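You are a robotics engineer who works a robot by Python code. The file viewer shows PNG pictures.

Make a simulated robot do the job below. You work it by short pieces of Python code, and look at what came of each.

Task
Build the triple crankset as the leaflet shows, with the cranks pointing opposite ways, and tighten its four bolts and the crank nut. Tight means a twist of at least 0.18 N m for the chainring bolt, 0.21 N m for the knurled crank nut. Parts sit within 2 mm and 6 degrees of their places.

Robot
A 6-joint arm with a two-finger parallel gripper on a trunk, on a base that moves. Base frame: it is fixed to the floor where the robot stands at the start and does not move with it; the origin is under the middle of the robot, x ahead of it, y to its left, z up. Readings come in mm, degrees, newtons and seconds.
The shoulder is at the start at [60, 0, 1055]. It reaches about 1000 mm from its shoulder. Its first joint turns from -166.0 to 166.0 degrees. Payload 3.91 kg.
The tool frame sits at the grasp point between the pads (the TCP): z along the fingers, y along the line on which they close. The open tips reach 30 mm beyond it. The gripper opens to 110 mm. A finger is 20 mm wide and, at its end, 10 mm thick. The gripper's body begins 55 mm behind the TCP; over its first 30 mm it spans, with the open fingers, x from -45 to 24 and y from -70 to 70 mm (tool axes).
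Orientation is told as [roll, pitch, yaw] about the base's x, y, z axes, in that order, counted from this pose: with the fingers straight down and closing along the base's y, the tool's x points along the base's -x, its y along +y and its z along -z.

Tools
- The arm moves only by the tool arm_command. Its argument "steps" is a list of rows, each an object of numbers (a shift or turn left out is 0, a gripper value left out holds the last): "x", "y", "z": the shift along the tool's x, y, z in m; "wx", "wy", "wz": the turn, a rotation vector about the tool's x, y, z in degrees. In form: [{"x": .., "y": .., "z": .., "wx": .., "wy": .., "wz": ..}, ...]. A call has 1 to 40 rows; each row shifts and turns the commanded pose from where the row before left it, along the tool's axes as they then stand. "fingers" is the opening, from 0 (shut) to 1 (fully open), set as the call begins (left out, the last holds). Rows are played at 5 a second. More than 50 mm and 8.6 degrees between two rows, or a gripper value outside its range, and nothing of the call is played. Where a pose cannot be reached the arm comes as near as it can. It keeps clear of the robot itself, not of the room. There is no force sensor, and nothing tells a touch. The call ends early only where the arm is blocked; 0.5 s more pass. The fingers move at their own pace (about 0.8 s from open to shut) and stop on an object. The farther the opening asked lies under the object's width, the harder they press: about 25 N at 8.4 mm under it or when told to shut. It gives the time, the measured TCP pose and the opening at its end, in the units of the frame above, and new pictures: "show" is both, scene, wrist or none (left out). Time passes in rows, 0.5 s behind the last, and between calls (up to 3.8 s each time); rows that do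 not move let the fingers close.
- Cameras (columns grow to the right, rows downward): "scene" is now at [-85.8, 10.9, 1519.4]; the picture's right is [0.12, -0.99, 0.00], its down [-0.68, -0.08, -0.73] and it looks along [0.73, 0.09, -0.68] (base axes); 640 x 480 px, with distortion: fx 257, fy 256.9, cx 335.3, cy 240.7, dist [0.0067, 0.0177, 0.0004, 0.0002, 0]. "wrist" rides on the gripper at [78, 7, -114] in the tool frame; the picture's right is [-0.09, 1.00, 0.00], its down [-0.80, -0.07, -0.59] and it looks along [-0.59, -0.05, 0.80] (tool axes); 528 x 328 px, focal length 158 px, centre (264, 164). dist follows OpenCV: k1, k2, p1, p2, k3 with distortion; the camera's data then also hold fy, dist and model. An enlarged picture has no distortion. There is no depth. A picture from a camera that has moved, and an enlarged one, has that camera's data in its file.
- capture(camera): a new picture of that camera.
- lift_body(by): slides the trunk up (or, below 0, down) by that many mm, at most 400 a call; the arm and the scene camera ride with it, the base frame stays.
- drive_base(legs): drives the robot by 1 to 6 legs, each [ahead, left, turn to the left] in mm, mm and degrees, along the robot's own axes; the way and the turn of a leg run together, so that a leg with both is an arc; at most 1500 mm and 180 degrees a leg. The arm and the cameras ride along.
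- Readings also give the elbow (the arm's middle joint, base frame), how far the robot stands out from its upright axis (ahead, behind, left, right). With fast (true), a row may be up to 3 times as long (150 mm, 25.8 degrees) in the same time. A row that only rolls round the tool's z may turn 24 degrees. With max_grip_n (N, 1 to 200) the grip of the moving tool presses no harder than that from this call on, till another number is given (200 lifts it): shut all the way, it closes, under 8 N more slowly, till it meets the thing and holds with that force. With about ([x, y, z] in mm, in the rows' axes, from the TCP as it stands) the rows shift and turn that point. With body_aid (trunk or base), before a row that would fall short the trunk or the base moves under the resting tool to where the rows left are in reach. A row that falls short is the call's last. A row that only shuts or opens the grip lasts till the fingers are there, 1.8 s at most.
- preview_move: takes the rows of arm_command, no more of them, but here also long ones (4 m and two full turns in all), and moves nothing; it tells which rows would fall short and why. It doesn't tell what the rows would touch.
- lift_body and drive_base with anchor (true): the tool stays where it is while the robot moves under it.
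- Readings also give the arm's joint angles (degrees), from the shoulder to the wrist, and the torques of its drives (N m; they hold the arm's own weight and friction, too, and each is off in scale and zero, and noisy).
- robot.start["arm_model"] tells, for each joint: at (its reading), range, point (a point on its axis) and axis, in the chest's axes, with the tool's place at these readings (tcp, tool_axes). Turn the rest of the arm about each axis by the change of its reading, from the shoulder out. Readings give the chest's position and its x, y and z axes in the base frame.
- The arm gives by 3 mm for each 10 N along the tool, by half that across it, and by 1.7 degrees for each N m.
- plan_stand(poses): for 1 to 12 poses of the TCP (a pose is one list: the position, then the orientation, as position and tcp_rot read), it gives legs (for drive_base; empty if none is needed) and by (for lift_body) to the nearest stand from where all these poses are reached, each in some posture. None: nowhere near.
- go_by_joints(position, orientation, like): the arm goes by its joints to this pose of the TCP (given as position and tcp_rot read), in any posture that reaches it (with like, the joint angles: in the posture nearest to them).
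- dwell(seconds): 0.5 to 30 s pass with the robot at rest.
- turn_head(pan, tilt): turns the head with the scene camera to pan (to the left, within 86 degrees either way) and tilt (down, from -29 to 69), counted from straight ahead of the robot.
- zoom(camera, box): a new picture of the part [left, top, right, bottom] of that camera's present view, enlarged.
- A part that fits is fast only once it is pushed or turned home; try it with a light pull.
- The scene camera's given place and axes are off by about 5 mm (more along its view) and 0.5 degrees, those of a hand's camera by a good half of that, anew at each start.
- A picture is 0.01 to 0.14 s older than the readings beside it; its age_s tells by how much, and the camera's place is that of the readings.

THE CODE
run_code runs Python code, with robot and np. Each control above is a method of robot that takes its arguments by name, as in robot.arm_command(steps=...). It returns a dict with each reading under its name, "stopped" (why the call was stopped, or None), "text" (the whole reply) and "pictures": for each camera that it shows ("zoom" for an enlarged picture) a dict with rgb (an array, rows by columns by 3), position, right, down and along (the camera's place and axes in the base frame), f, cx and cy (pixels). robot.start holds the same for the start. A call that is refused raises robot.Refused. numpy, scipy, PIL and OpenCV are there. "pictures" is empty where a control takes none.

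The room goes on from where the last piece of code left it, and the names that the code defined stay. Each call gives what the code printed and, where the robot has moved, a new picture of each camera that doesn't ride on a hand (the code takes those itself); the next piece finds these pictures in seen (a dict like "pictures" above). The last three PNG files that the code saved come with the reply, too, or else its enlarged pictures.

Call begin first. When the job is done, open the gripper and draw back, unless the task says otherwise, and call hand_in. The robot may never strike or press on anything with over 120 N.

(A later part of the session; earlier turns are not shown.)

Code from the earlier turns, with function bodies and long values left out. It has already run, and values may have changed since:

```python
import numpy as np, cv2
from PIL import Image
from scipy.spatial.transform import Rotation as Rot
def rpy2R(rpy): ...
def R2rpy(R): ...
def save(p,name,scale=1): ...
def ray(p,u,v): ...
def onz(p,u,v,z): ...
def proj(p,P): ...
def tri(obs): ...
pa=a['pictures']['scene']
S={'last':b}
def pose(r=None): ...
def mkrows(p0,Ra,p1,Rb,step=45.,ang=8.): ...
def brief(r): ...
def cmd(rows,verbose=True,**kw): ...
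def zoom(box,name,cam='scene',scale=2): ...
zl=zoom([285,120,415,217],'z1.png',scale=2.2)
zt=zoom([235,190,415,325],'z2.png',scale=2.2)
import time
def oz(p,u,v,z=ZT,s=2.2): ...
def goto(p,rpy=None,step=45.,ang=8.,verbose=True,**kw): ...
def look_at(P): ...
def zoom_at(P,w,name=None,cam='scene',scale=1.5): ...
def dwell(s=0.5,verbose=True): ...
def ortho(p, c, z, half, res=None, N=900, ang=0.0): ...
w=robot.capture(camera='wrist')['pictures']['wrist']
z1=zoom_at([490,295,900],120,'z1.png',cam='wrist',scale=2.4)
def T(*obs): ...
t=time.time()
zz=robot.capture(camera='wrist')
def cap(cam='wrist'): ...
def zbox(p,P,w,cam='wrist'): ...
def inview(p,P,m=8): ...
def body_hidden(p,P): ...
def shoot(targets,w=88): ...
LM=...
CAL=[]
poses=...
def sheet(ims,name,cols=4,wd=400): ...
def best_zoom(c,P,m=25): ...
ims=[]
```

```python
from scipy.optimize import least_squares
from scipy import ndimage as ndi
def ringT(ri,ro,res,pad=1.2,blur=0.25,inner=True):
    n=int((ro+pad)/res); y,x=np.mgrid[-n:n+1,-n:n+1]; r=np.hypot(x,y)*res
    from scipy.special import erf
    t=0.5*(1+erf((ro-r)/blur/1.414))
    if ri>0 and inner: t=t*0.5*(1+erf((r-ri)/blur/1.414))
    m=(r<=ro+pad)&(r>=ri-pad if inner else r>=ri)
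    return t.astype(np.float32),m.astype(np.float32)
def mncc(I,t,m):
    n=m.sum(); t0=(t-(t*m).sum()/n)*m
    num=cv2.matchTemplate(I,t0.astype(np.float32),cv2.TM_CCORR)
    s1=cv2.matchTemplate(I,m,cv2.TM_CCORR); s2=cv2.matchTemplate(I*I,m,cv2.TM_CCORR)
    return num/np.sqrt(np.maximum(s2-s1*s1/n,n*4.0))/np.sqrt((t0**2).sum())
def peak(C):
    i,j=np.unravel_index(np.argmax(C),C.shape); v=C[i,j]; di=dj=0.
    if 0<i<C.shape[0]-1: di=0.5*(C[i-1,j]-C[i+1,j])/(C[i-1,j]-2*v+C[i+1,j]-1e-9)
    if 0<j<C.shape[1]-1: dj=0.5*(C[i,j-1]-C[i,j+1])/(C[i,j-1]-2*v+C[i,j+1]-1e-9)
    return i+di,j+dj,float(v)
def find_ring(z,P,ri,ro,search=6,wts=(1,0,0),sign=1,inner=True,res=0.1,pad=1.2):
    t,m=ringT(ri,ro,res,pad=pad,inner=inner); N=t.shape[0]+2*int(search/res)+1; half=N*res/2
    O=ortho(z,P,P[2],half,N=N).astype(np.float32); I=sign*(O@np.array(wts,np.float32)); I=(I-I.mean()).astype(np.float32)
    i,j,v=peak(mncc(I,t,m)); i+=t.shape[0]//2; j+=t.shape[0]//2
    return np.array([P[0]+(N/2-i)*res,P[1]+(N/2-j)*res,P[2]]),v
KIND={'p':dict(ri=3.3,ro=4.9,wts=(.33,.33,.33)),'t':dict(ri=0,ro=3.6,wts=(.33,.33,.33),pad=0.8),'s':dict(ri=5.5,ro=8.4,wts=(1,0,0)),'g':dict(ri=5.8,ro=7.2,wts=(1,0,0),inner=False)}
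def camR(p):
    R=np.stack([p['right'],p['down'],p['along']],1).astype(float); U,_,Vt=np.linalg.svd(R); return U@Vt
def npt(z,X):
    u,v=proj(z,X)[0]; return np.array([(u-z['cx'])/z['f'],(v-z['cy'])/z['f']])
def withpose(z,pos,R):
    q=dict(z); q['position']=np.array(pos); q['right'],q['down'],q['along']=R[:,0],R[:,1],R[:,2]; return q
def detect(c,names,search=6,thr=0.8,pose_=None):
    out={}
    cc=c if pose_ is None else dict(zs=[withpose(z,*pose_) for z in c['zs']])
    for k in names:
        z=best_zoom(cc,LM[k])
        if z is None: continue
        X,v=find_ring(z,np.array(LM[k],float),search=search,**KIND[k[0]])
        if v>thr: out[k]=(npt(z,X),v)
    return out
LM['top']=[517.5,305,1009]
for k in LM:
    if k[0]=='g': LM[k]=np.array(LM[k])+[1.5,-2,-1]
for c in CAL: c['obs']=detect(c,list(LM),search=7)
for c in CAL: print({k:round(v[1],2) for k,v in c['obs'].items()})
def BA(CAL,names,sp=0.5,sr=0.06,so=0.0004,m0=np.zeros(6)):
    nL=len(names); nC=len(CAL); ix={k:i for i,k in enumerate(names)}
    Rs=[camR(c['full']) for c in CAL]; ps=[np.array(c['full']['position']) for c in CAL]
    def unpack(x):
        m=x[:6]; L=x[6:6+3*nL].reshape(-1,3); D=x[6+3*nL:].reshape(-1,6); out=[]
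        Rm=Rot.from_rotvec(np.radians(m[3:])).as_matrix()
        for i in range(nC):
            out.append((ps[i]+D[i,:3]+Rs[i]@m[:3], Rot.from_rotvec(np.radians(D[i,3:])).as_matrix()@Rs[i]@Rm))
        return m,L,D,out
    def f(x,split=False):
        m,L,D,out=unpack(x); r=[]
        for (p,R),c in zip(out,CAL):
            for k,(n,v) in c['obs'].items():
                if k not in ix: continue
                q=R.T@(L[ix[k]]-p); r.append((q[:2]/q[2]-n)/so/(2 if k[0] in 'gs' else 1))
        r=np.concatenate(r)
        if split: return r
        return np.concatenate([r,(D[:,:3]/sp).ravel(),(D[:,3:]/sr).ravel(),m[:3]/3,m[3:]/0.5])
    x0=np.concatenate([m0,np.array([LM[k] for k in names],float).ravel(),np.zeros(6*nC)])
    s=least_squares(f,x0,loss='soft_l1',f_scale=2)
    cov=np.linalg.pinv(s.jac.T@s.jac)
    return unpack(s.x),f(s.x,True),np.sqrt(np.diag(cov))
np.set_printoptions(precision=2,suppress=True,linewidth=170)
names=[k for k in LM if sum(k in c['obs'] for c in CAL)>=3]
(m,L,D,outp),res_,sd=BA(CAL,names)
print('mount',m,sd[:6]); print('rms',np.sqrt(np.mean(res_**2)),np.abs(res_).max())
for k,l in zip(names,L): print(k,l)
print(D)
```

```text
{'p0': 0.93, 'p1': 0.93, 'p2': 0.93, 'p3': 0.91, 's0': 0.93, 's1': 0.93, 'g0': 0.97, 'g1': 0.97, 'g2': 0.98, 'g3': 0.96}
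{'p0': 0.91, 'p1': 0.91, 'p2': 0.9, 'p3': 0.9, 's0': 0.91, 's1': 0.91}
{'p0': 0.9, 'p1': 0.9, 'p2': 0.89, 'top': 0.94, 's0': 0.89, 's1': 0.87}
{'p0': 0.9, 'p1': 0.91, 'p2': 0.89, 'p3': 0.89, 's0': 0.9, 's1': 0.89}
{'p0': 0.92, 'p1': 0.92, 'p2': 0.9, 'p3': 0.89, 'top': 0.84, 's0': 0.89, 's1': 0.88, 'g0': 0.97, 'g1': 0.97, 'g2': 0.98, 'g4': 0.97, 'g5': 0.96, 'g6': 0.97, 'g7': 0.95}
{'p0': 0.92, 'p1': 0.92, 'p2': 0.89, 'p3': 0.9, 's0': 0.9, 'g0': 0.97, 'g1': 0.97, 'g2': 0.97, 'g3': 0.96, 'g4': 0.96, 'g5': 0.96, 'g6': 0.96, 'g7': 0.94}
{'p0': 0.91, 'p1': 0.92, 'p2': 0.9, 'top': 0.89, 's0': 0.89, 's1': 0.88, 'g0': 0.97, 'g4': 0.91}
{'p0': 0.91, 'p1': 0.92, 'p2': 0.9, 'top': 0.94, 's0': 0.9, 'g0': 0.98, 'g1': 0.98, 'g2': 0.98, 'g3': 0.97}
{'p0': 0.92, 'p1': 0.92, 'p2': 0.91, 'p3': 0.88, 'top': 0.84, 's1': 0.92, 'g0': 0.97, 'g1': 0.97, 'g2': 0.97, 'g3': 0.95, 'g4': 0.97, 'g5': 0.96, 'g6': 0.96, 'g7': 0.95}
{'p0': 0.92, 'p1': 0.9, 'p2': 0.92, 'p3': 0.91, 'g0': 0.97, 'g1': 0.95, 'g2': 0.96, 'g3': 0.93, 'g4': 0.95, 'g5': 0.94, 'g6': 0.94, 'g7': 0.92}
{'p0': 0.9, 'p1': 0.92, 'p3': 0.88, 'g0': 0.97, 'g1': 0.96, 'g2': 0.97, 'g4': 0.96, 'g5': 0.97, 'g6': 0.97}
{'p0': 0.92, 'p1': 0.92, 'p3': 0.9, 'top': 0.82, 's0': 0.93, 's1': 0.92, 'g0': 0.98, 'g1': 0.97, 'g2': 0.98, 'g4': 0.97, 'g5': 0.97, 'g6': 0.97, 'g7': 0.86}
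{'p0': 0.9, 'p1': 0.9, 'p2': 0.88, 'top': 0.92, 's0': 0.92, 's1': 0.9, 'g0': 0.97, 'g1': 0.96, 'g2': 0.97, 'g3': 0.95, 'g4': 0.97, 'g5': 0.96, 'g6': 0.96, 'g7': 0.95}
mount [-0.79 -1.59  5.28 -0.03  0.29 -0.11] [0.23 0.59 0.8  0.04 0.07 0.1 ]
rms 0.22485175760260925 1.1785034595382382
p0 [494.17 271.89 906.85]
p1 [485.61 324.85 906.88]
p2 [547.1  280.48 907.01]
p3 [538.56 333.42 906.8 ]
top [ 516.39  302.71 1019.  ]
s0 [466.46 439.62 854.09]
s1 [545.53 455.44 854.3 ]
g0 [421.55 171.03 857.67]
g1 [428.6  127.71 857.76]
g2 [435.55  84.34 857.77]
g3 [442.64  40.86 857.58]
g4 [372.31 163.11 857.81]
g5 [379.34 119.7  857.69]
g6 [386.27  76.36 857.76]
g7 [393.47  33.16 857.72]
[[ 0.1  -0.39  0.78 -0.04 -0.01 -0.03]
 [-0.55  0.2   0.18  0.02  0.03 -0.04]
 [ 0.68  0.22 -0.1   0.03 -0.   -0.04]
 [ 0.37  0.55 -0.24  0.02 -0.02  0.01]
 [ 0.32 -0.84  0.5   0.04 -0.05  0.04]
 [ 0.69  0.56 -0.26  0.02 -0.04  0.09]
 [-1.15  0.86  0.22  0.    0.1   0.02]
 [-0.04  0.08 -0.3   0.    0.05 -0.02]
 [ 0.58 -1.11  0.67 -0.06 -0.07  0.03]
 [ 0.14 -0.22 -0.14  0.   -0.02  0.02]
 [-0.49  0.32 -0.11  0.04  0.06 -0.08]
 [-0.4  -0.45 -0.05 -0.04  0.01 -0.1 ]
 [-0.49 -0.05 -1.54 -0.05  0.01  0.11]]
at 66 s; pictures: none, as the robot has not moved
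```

```python
def BA(CAL,names,sp=0.55,sr=0.05,so=0.0002,m0=np.zeros(6),extra=None):
    nL=len(names); nC=len(CAL); ix={k:i for i,k in enumerate(names)}
    Rs=[camR(c['full']) for c in CAL]; ps=[np.array(c['full']['position']) for c in CAL]
    def unpack(x):
        m=x[:6]; L=x[6:6+3*nL].reshape(-1,3); D=x[6+3*nL:].reshape(-1,6); out=[]
        Rm=Rot.from_rotvec(np.radians(m[3:])).as_matrix()
        for i in range(nC):
            out.append((ps[i]+D[i,:3]+Rs[i]@m[:3], Rot.from_rotvec(np.radians(D[i,3:])).as_matrix()@Rs[i]@Rm))
        return m,L,D,out
    def f(x,split=False):
        m,L,D,out=unpack(x); r=[]
        for (p,R),c in zip(out,CAL):
            for k,(n,v) in c['obs'].items():
                if k not in ix: continue
                q=R.T@(L[ix[k]]-p); r.append((q[:2]/q[2]-n)/so/(2 if k[0] in 'gs' else 1))
        r=np.concatenate(r)
        if split: return r
        e=extra({k:L[i] for k,i in ix.items()}) if extra else []
        return np.concatenate([r,(D[:,:3]/sp).ravel(),(D[:,3:]/sr).ravel(),m[:3]/3,m[3:]/0.5,e])
    x0=np.concatenate([m0,np.array([LM[k] for k in names],float).ravel(),np.zeros(6*nC)])
    s=least_squares(f,x0,loss='soft_l1',f_scale=2)
    cov=np.linalg.pinv(s.jac.T@s.jac)
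    return unpack(s.x),f(s.x,True),np.sqrt(np.diag(cov))
def extra(L):
    n=np.linalg.norm
    return np.array([(n(L['p0']-L['p3'])-76)/.03,(n(L['p1']-L['p2'])-76)/.03,(n(L['g0']-L['g3'])-132)/.1,(n(L['g4']-L['g7'])-132)/.1,(L['g0'][2]-L['g3'][2])/.1,(L['g4'][2]-L['g7'][2])/.1,(L['g4'][2]-L['g0'][2])/.1,(L['s0'][2]-L['s1'][2])/.1,(L['p0'][2]-L['p3'][2])/.05,(L['p1'][2]-L['p2'][2])/.05])
for k,l in zip(names,L): LM[k]=l.copy()
for c,po in zip(CAL,outp): c['obs']=detect(c,list(LM),search=2,pose_=po,thr=0.83)
(m,L,D,outp),res_,sd=BA(CAL,names,extra=extra,m0=m)
print('mount',m,sd[:6]); print('rms',np.sqrt(np.mean(res_**2)),np.abs(res_).max())
for k,l in zip(names,L): LM[k]=l.copy(); print(k,l)
MOUNT=m.copy()
# nominal camera pose in tool frame
tc=np.mean([rpy2R(c['rpy']).T@(c['full']['position']-c['tcp']) for c in CAL],0)
Rc=Rot.from_matrix(np.array([rpy2R(c['rpy']).T@camR(c['full']) for c in CAL])).mean().as_matrix()
print(tc,Rc)
TC=tc+Rc@MOUNT[:3]; RC=Rc@Rot.from_rotvec(np.radians(MOUNT[3:])).as_matrix(); print('true',TC)
def fixp(p):
    R=camR(p); return withpose(p,p['position']+R@MOUNT[:3],R@Rot.from_rotvec(np.radians(MOUNT[3:])).as_matrix())
goto([560,330,1090],[0,0,-81]); dwell()
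c1=shoot([[600,170,930],[600,170,880],[560,170,910],[640,170,910]],w=130)
save(c1['full'],'w.png',2); sheet([z['rgb'] for z in c1['zs']],'s.png',2,700)
```

```text
mount [-0.87 -1.73  5.3  -0.03  0.32 -0.12] [0.23 0.6  0.85 0.03 0.06 0.09]
rms 0.20572798003133816 0.6993226185081358
p0 [494.2  271.88 906.27]
p1 [485.59 324.93 906.27]
p2 [547.24 280.5  906.28]
p3 [538.63 333.54 906.28]
top [ 508.28  295.21 1036.47]
s0 [466.35 439.95 853.26]
s1 [545.64 455.98 853.26]
g0 [421.5  170.86 857.1 ]
g1 [428.59 127.48 857.16]
g2 [435.57  84.06 857.18]
g3 [442.71  40.58 857.1 ]
g4 [372.17 162.88 857.12]
g5 [379.25 119.43 857.06]
g6 [386.22  76.03 857.11]
g7 [393.38  32.59 857.12]
[  78.1     6.77 -112.73] [[-0.09 -0.8  -0.59]
 [ 1.   -0.07 -0.05]
 [-0.   -0.59  0.8 ]]
true [  76.42    5.75 -107.44]
t=68.9 p=[559.5, 330.0, 1091.6] rpy=[-0.2, 0.1, -80.9] gap=109.3 q=[-39.6, 41.6, 0.0, 58.4, 0.2, 80.1, 120.4] stop=None
t=69.4 p=[559.8, 329.2, 1091.5] rpy=[-0.2, 0.0, -80.7] gap=109.3 q=[-39.6, 41.7, 0.0, 58.3, 0.2, 80.1, 120.2] stop=None
at 69 s; pictures: scene, w.png, s.png
```

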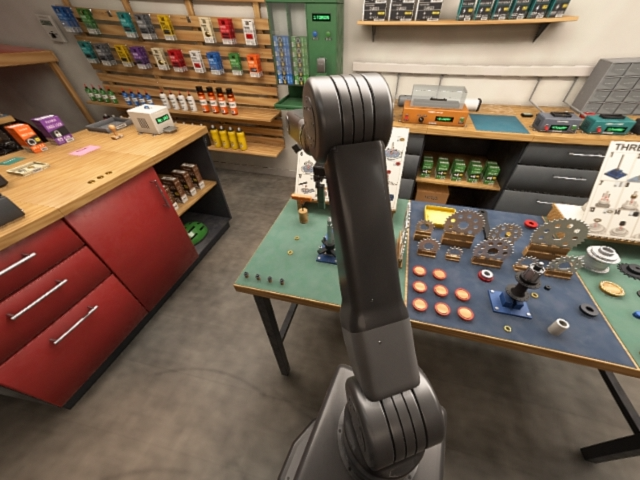

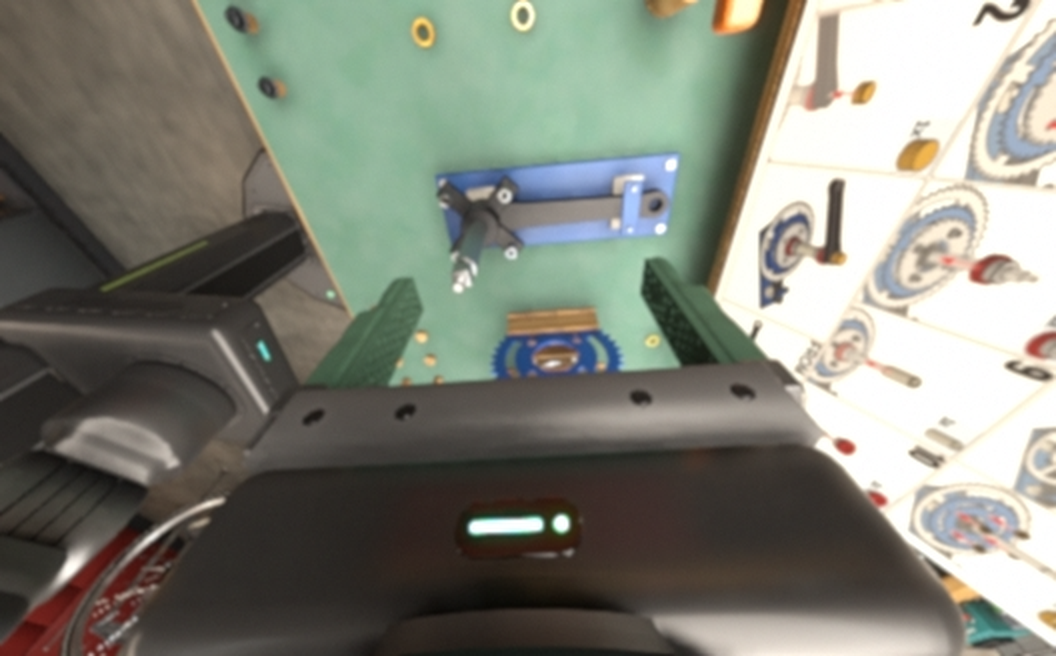

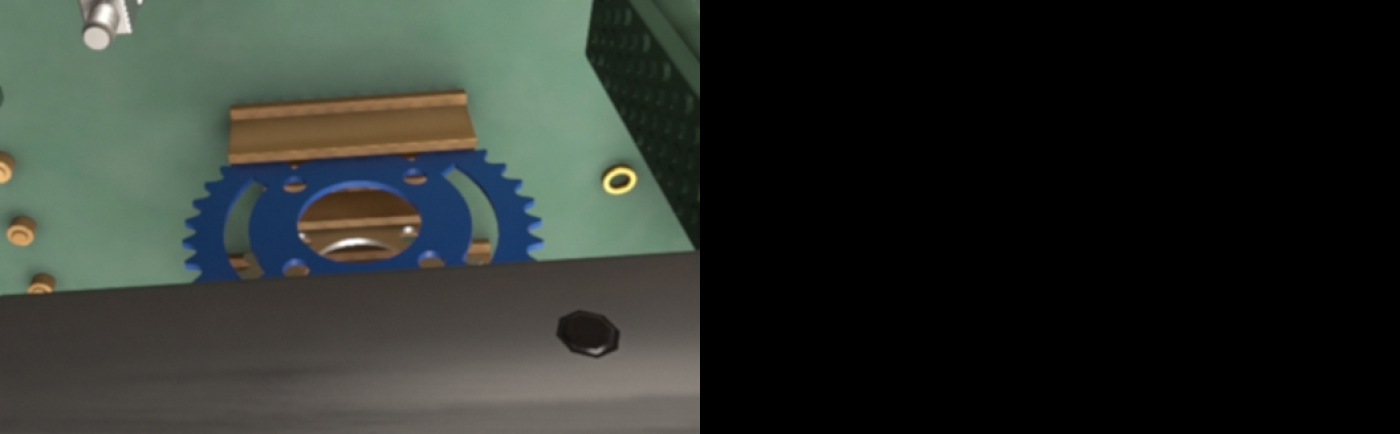

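```python
LM['top']=np.array([516.41,302.71,1018.6])
AX=np.array([516.41,302.71]); TH=9.23; ZT=849.3
E1=np.array([np.cos(np.radians(TH)),np.sin(np.radians(TH)),0]); E2=np.array([-E1[1],E1[0],0]); E3=np.array([0,0,1.])
O=np.array([AX[0],AX[1],ZT])
def W(a,b,h): return O+a*E1+b*E2+h*E3      # fixture frame -> base
def F(P): d=np.array(P,float)-O; return np.stack([d@E1,d@E2,d@E3],-1)
def plane_view(p,C,ex,ey,hw,hh,res):
    nx=int(2*hw/res); ny=int(2*hh/res); ii,jj=np.mgrid[0:ny,0:nx]
    P=np.array(C,float)+((jj-nx/2)*res)[...,None]*ex+((ny/2-ii)*res)[...,None]*ey
    uv=proj(p,P.reshape(-1,3)).reshape(ny,nx,2).astype(np.float32)
    return cv2.remap(p['rgb'],uv[...,0]-0.5,uv[...,1]-0.5,cv2.INTER_CUBIC)
def grid(im,cx,cy,hw,hh,step,sx=1,sy=1,lab=2):
    im=im.copy(); ny,nx=im.shape[:2]; res=2*hw/nx; ov=im.copy()
    for k in range(int(np.ceil((cx-hw)/step)),int((cx+hw)/step)+1):
        j=int(round(nx/2+sx*(k*step-cx)/res)); cv2.line(ov,(j,0),(j,ny),(255,255,0),1)
        if k%lab==0: cv2.putText(im,'%g'%(k*step),(j+2,12),0,0.42,(255,255,255),1,cv2.LINE_AA); cv2.putText(ov,'%g'%(k*step),(j+2,12),0,0.42,(255,255,255),1,cv2.LINE_AA)
    for k in range(int(np.ceil((cy-hh)/step)),int((cy+hh)/step)+1):
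        i=int(round(ny/2-sy*(k*step-cy)/res)); cv2.line(ov,(0,i),(nx,i),(255,255,0),1)
        if k%lab==0: cv2.putText(im,'%g'%(k*step),(2,i-2),0,0.42,(255,255,255),1,cv2.LINE_AA); cv2.putText(ov,'%g'%(k*step),(2,i-2),0,0.42,(255,255,255),1,cv2.LINE_AA)
    return cv2.addWeighted(im,0.72,ov,0.28,0)
def topv(p,a,b,h,half,N=800,step=10):   # up=+a, left=+b
    return grid(plane_view(p,W(a,b,h),-E2,E1,half,half,2*half/N),b,a,half,half,step,sx=-1)
def sidev(p,a,b,h,hw,hh,res,step=10):  # plane b=const, right=+a
    return grid(plane_view(p,W(a,b,h),E1,E3,hw,hh,res),a,h,hw,hh,step)
def wz(P,w=88,p=None):
    p=p or cap('wrist'); return fixp(zbox(p,P,w))
goto([565,290,1085],[0,-35,-81]); dwell()
fL=cap(); zL=wz([590,165,930],120,fL); save(zL,'z1.png',2)
goto([560,200,1150],[0,0,9]); goto([600,60,1150],[0,0,99]); goto([610,-10,1130],[0,-25,99]); dwell()
fR=cap(); zR=wz([600,65,950],170,fR); save(zR,'z2.png',2); save(fR,'w.png',2)
```

```text
t=70.7 p=[567.2, 289.7, 1083.9] rpy=[0.0, -35.0, -81.4] gap=109.3 q=[-44.9, 48.9, 0.0, 57.8, -27.6, 94.9, 129.1] stop=None
t=71.2 p=[565.2, 290.6, 1084.9] rpy=[0.0, -34.8, -81.3] gap=109.3 q=[-45.0, 48.8, 0.0, 57.9, -27.6, 94.9, 129.2] stop=None
t=74.1 p=[559.3, 198.4, 1151.2] rpy=[0.2, -0.1, 9.0] gap=109.3 q=[-28.5, 31.2, 0.0, 65.5, 0.3, 83.1, 19.5] stop=None
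t=77.0 p=[600.5, 62.8, 1148.1] rpy=[0.4, 0.0, 98.8] gap=109.3 q=[-13.4, 32.3, 0.0, 64.4, 0.0, 83.6, -85.5] stop=None
t=78.7 p=[611.1, -9.4, 1130.4] rpy=[-0.5, -24.8, 99.4] gap=109.3 q=[3.6, 36.6, 0.0, 59.0, 24.2, 89.9, -104.2] stop=None
t=79.2 p=[611.1, -9.4, 1130.5] rpy=[-0.5, -24.8, 99.4] gap=109.3 q=[3.6, 36.6, 0.0, 59.0, 24.2, 89.9, -104.2] stop=None
at 79 s; pictures: scene, z1.png, z2.png, w.png
```

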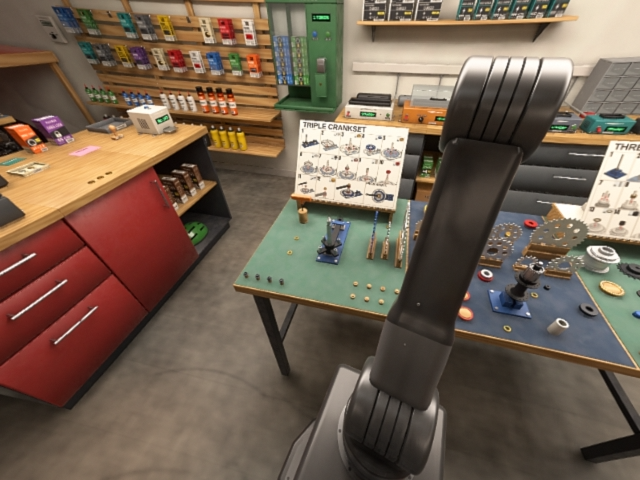

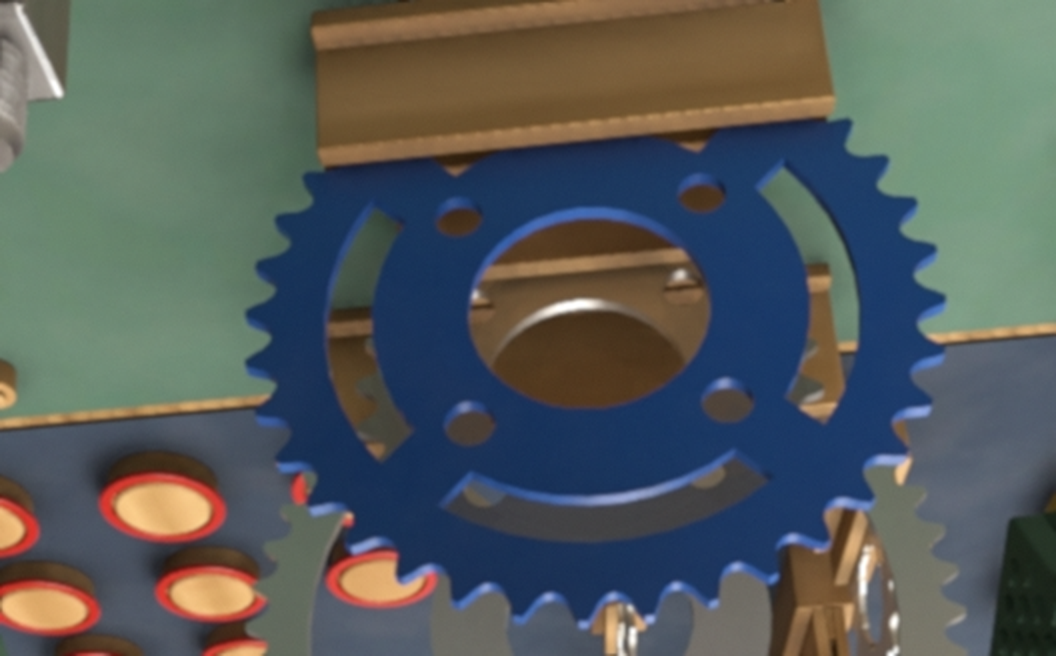

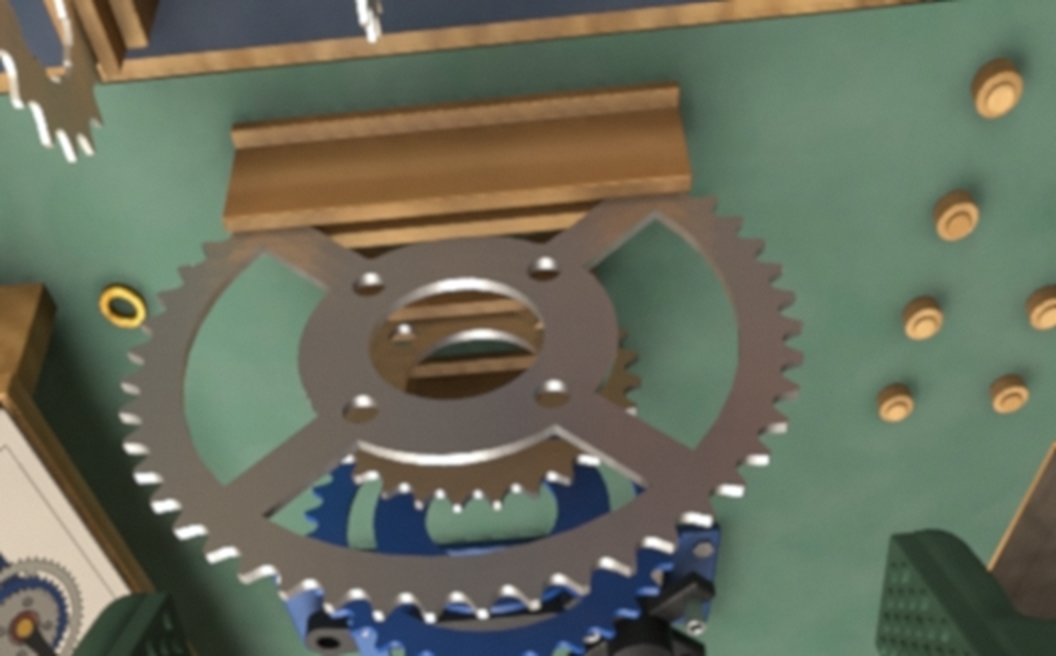

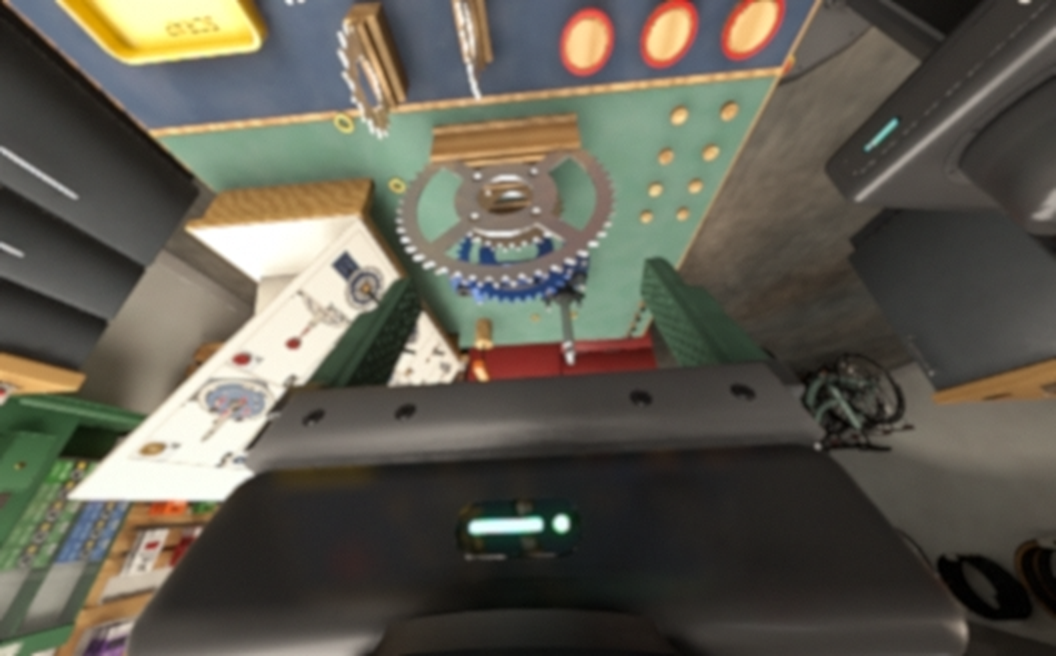

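```python
def onplane(p,u,v,P0,n):
    o,r=ray(p,u,v); return o+r*((np.array(P0)-o)@n)/(r@n)
def solve_b(p,uv,s):
    def pts(b): return np.array([F(onplane(p,u/s,v/s,W(0,b,0),E2)) for u,v in uv])
    def e(x):
        q=pts(x[0]); return [np.linalg.norm(q[0]-q[3])-76,np.linalg.norm(q[1]-q[2])-76]
    b=least_squares(e,[-180.]).x[0]; return b,pts(b)
bB,q=solve_b(zR,[(370,283),(544,267),(361,408),(553,394)],2); print(bB,q,q.mean(0)); cB=q.mean(0)
bM,q=solve_b(zL,[(459,217),(701,193),(470,423),(727,399)],2); print(bM,q,q.mean(0)); cM=q.mean(0)
A=sidev(zR,cB[0],bB,105,110,110,0.3); B=sidev(zL,cM[0],bM,105,110,110,0.3)
Image.fromarray(np.hstack([A,B])).save('s.png')
goto(W(130,-200,270),[0,0,TH]); dwell()
fT=cap(); zT=wz(W(50,-200,50),200,fT); save(zT,'z1.png',2.4)
```

```text
-248.87565878648073 [[  91.22 -248.88   76.51]
 [  38.15 -248.88   76.15]
 [  91.24 -248.88  130.26]
 [  37.84 -248.88  130.88]] [  64.61 -248.88  103.45]
-145.96921565285268 [[  37.47 -145.97   51.38]
 [  91.21 -145.97   51.23]
 [  37.5  -145.97  105.13]
 [  91.37 -145.97  104.84]] [  64.39 -145.97   78.15]
t=82.8 p=[675.6, 125.3, 1120.0] rpy=[-0.3, 0.3, 9.4] gap=109.3 q=[-17.4, 44.7, 0.0, 48.5, -0.2, 87.0, 8.0] stop=None
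t=83.3 p=[675.8, 125.6, 1120.2] rpy=[-0.3, 0.3, 9.5] gap=109.3 q=[-17.4, 44.7, 0.0, 48.4, -0.2, 87.1, 8.0] stop=None
at 83 s; pictures: scene, s.png, z1.png
```

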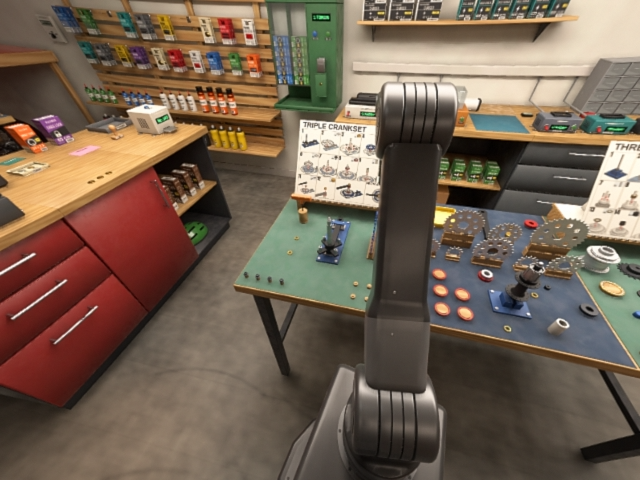

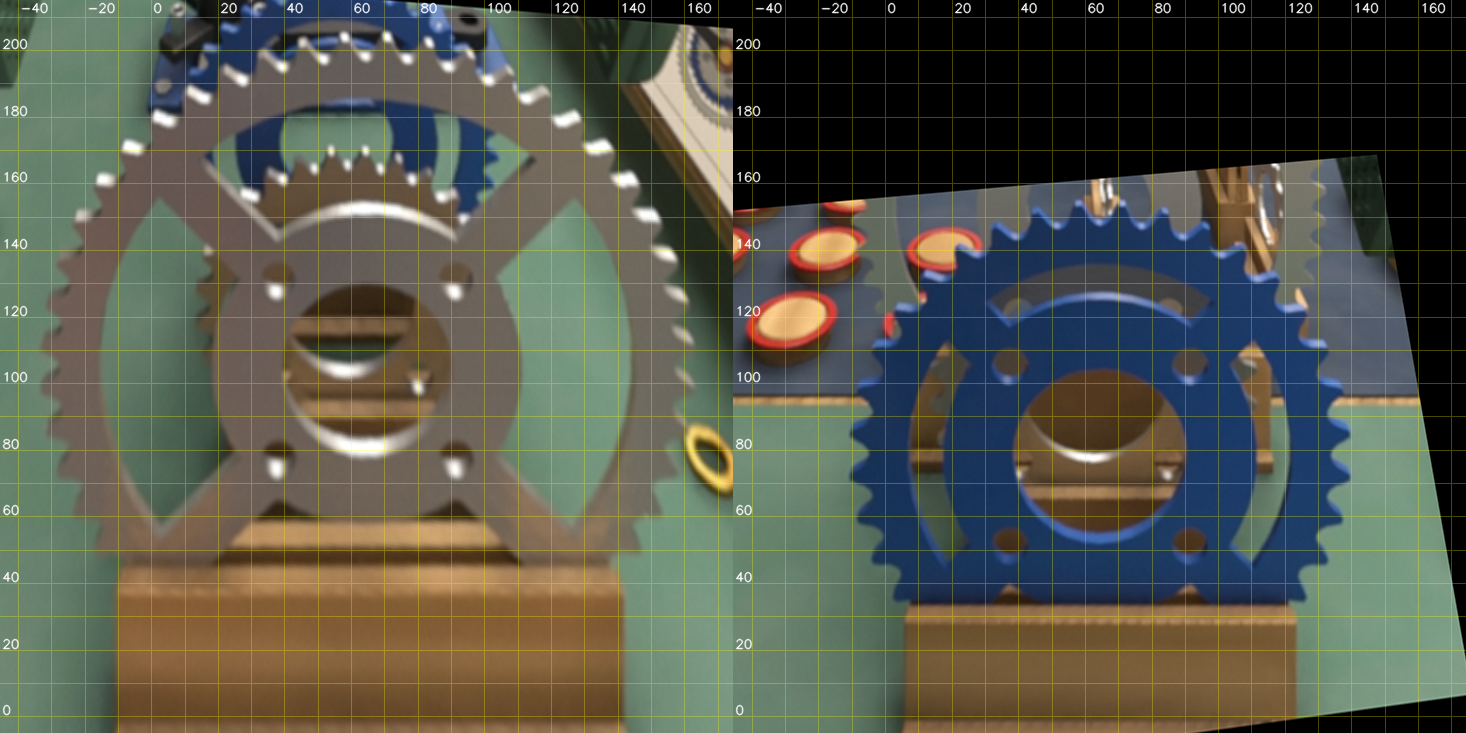

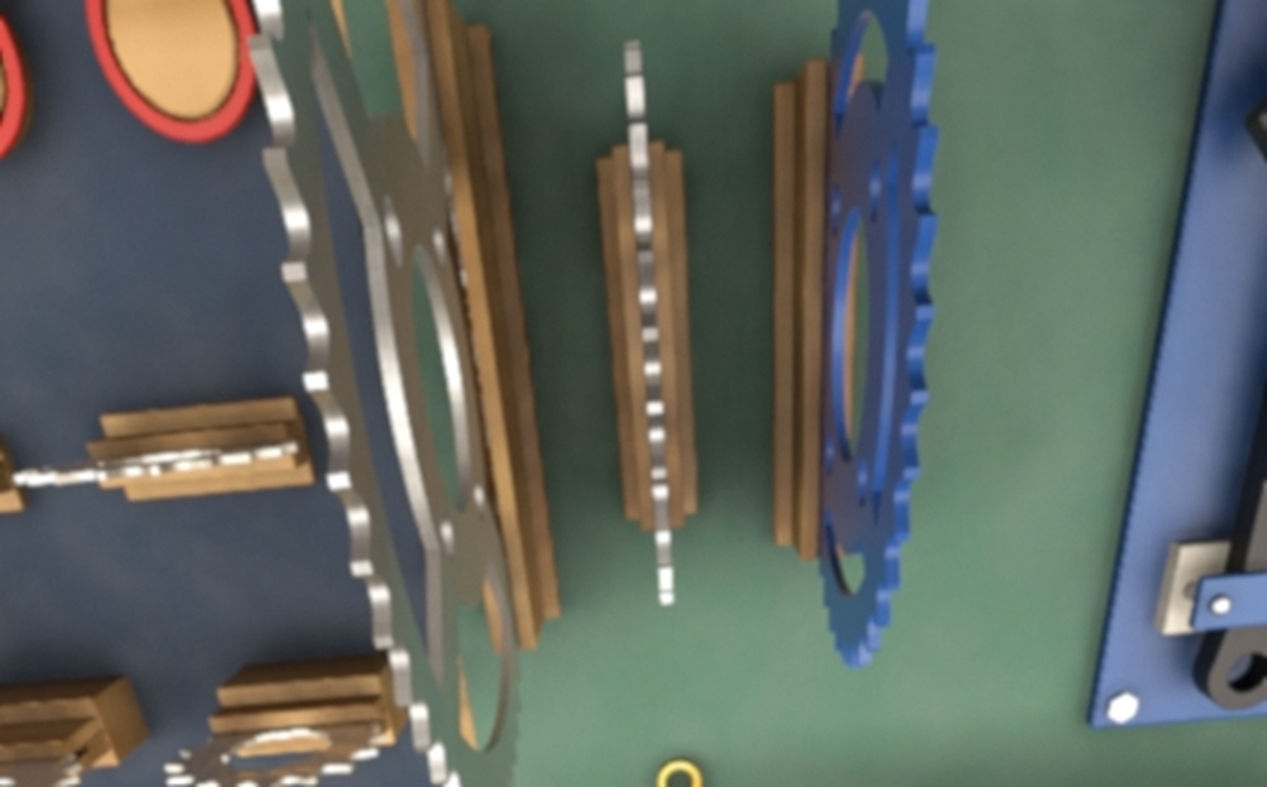

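```python
for u,v in [(632,42),(666,603)]: print(F(onz(zT,u/2.4,v/2.4,ZT+60)))
zT2=wz(W(64,-198,60),110,fT)
Image.fromarray(topv(zT2,64,-198,58,65,N=900,step=5)).save('z1.png')
goto(W(60,-100,290),[0,0,TH]); goto(W(-110,0,250),[0,0,TH]); goto(W(-70,0,125),[0,-30,TH]); dwell()
f1=cap(); zH=wz(W(0,0,50),130,f1); save(zH,'z2.png',2.4); save(f1,'w.png',2)
```

```text
[   4.3  -196.06   60.  ]
[ 124.6  -196.47   60.  ]
t=84.3 p=[593.5, 213.7, 1135.4] rpy=[0.2, -0.1, 8.9] gap=109.3 q=[-28.3, 36.7, 0.0, 59.5, 0.1, 83.6, 19.3] stop=None
t=86.2 p=[406.3, 283.1, 1103.6] rpy=[0.1, -0.2, 9.4] gap=109.3 q=[-47.7, 22.2, 0.0, 86.6, 0.0, 71.0, 38.3] stop=None
t=87.6 p=[448.6, 294.4, 972.3] rpy=[0.0, -29.6, 9.2] gap=109.3 q=[-48.4, 32.5, 0.0, 113.1, -61.0, 20.9, 94.7] stop=None
t=88.1 p=[448.6, 294.3, 972.6] rpy=[0.1, -29.6, 9.2] gap=109.3 q=[-48.3, 32.5, 0.0, 113.1, -61.2, 20.8, 94.7] stop=None
at 88 s; pictures: scene, z1.png, z2.png, w.png
```

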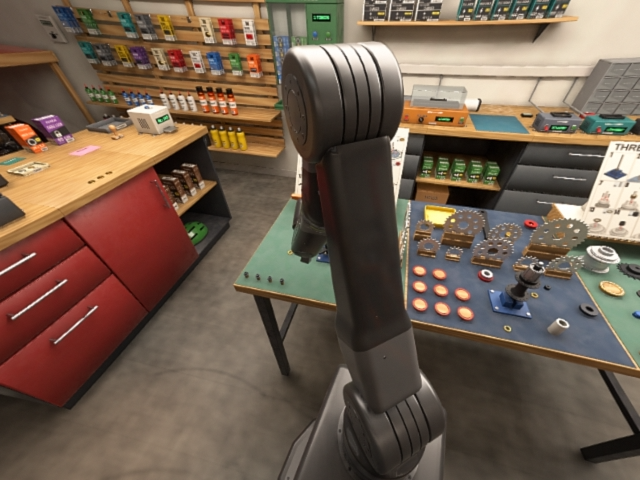

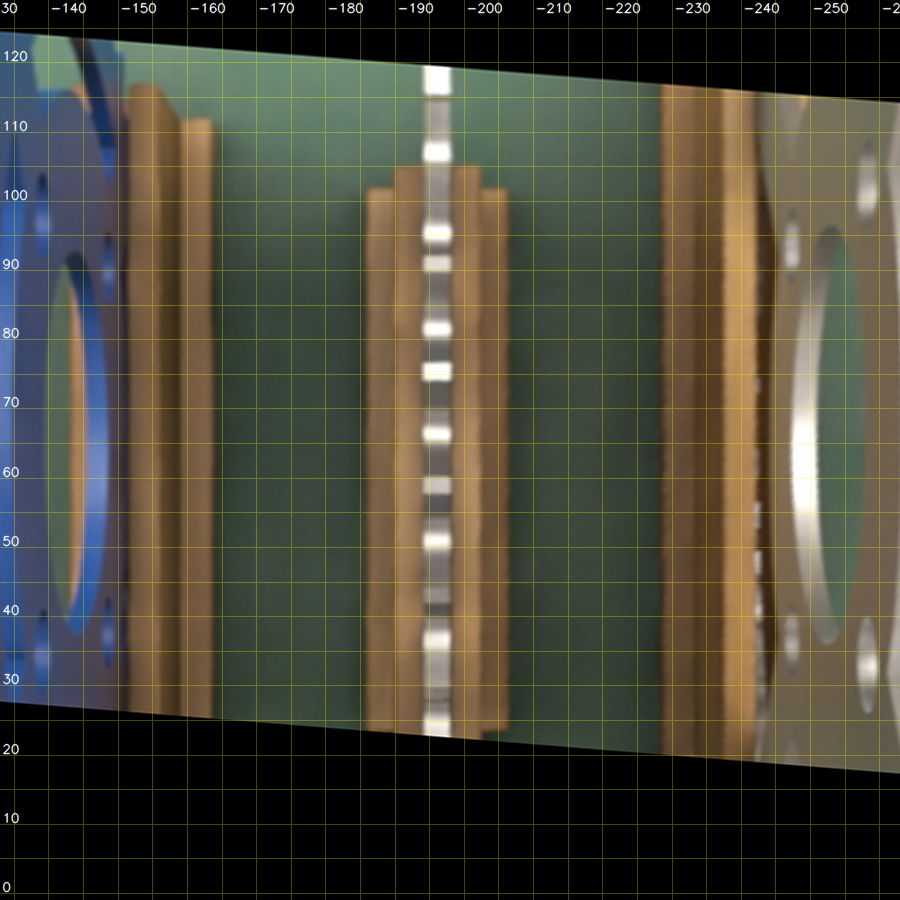

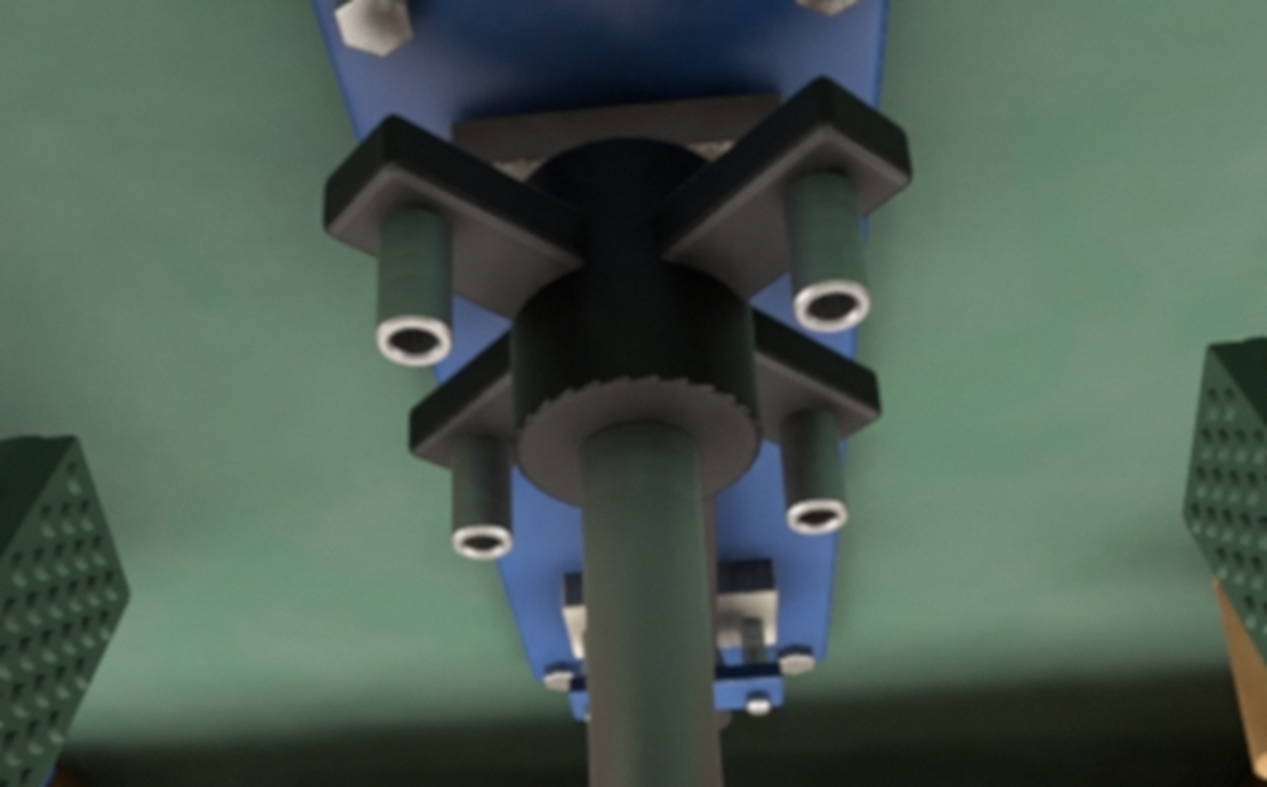

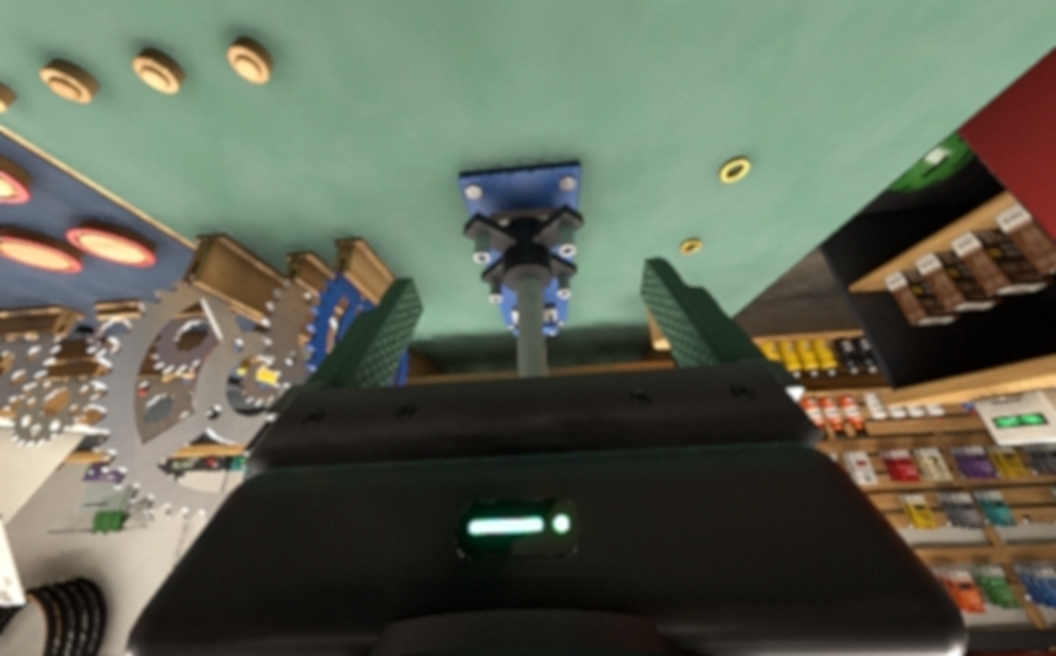

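```python
def solve_pose(p,obs,sp=0.7,sr=0.06,so=0.00025):
    # p: mount-corrected picture; obs: {name:(normalised pt,score)}
    p0=np.array(p['position'],float); Ra=camR(p)
    def f(x):
        R=Rot.from_rotvec(np.radians(x[3:])).as_matrix()@Ra; r=[]
        for k,(n,v) in obs.items():
            q=R.T@(LM[k]-p0-x[:3]); r+=list((q[:2]/q[2]-n)/np.hypot(so,(0.05 if k[0]=='p' else 0.1)/q[2]))
        return np.array(r+list(x[:3]/sp)+list(x[3:]/sr))
    s=least_squares(f,np.zeros(6),loss='soft_l1',f_scale=2); x=s.x
    sd=np.sqrt(np.diag(np.linalg.inv(s.jac.T@s.jac)))
    return p0+x[:3],Rot.from_rotvec(np.radians(x[3:])).as_matrix()@Ra,x,sd,f(x)[:2*len(obs)]
def cam2tcp(pos,R):
    Rt=R@RC.T; return pos-Rt@TC,Rt
def locate(names,extra=(),w=88,thr=0.8,verbose=True,search=3):
    c=shoot([LM[k] for k in names]+list(extra),w)
    c['full']=fixp(c['full']); c['zs']=[fixp(z) for z in c['zs']]
    c['obs']=detect(c,names,search=search,thr=thr)
    pos,R,x,sd,r=solve_pose(c['full'],c['obs'])
    c['full']=withpose(c['full'],pos,R); c['zs']=[withpose(z,pos,R) for z in c['zs']]; c['pose']=(pos,R)
    c['P'],c['R']=cam2tcp(pos,R); c['sd']=sd
    if verbose: print('loc',list(c['obs']),'corr',x,'sd',sd[:3],'maxres %.1f'%(np.abs(r).max() if len(r) else -1),'TCP F',F(c['P']),'rpy',R2rpy(c['R']))
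    return c
def zl_(c,P,w=88): return withpose(zbox(c['full'],P,w),*c['pose'])
c=locate(['p0','p1','p2','p3','s0','s1','g0','g1','g2'])
z=zl_(c,W(0,0,50),100)
A=grid(plane_view(z,W(-20,0,45),-E2,E3,45,30,0.1),0,45,45,30,5,sx=-1)
Image.fromarray(A).save('z1.png')
zc=withpose(zH,*c['pose'])
for nm,(u,v),a_ in [('post0 base front',(417,206),-31.87),('post1 base front',(818,172),-31.87)]:
    print(nm,F(onplane(zc,u/2.4,v/2.4,W(a_,0,0),E1)))
for h in (55,57,59,61):
    X,v=find_ring(zc,W(0,0,h),12,20,search=6,wts=(.33,.33,.33),inner=False); print(h,F(X),v)
print('hub',[F(onz(zc,u/2.4,v/2.4,ZT+57)) for u,v in [(517,446),(759,430),(635,379)]], 'spindle',[F(onz(zc,u/2.4,v/2.4,ZT+57)) for u,v in [(582,455),(697,447),(637,423)]])
# finger tips in the tool frame
def tool_cam(z): return withpose(z,TC,RC)
zt_=tool_cam(zH)
for nm,(u,v),y in [('L near',(75,436),-54.65),('L far',(130,595),-54.65),('R near',(1210,346),54.65),('R far',(1184,516),54.65)]:
    print(nm,onplane(zt_,u/2.4,v/2.4,[0,y,0],np.array([0,1,0.])),onz(zt_,u/2.4,v/2.4,30))
```

```text
loc ['p0', 'p1', 'p2', 'p3', 's0', 's1', 'g0', 'g1', 'g2'] corr [-0.65 -0.66  0.21  0.14 -0.02 -0.04] sd [0.14 0.12 0.13] maxres 0.9 TCP F [-69.21   2.26 123.23] rpy [  0.19 -29.82   9.12]
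post0 base front [-31.87 -25.62  39.18]
post1 base front [-31.87  26.62  39.3 ]
55 [ 5.34  2.75 55.  ] 0.15620151162147522
57 [ 2.2   3.18 57.  ] 0.1538405865430832
59 [-0.9   3.56 59.  ] 0.14663802087306976
61 [-1.13  0.99 61.  ] 0.16625455021858215
hub [array([ -0.74, -17.22,  57.  ]), array([ 0.09, 17.65, 57.  ]), array([-14.88,   0.87,  57.  ])] spindle [array([ 3.01, -8.2 , 57.  ]), array([ 3.3 ,  8.62, 57.  ]), array([-4.2 ,  0.38, 57.  ])]
L near [ 10.77 -54.65  28.63] [ 10.11 -55.26  30.  ]
L far [ -8.18 -54.65  29.05] [ -8.77 -55.07  30.  ]
R near [11.5  54.65 27.44] [10.27 55.58 30.  ]
R far [-7.1  54.65 27.72] [-8.51 55.48 30.  ]
at 88 s; pictures: z1.png
```

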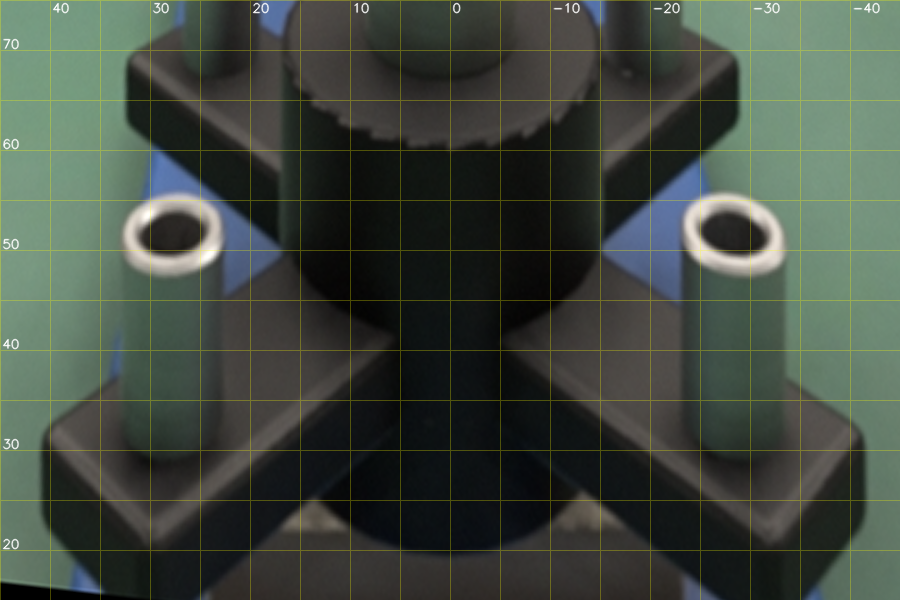

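```python
goto(W(-110,0,250),[0,0,TH],verbose=False); goto(W(-50,-250,330),[0,0,TH],verbose=False); goto([720,-170,1170],[0,-10,-10]); dwell()
f2=fixp(cap()); save(f2,'w.png',2)
zz=wz([880,-260,860],150); save(zz,'z1.png',2.4)
look_at([600,300,900])
```

```text
t=94.2 p=[726.3, -169.7, 1169.7] rpy=[0.0, -10.2, -10.1] gap=109.3 q=[8.8, 47.5, 0.0, 36.2, -0.1, 86.1, 1.1] stop=None
t=94.7 p=[726.0, -169.9, 1169.0] rpy=[0.0, -10.2, -10.0] gap=109.3 q=[8.8, 47.5, 0.0, 36.3, -0.2, 86.0, 1.2] stop=None
at 96 s; pictures: scene, w.png, z1.png
```

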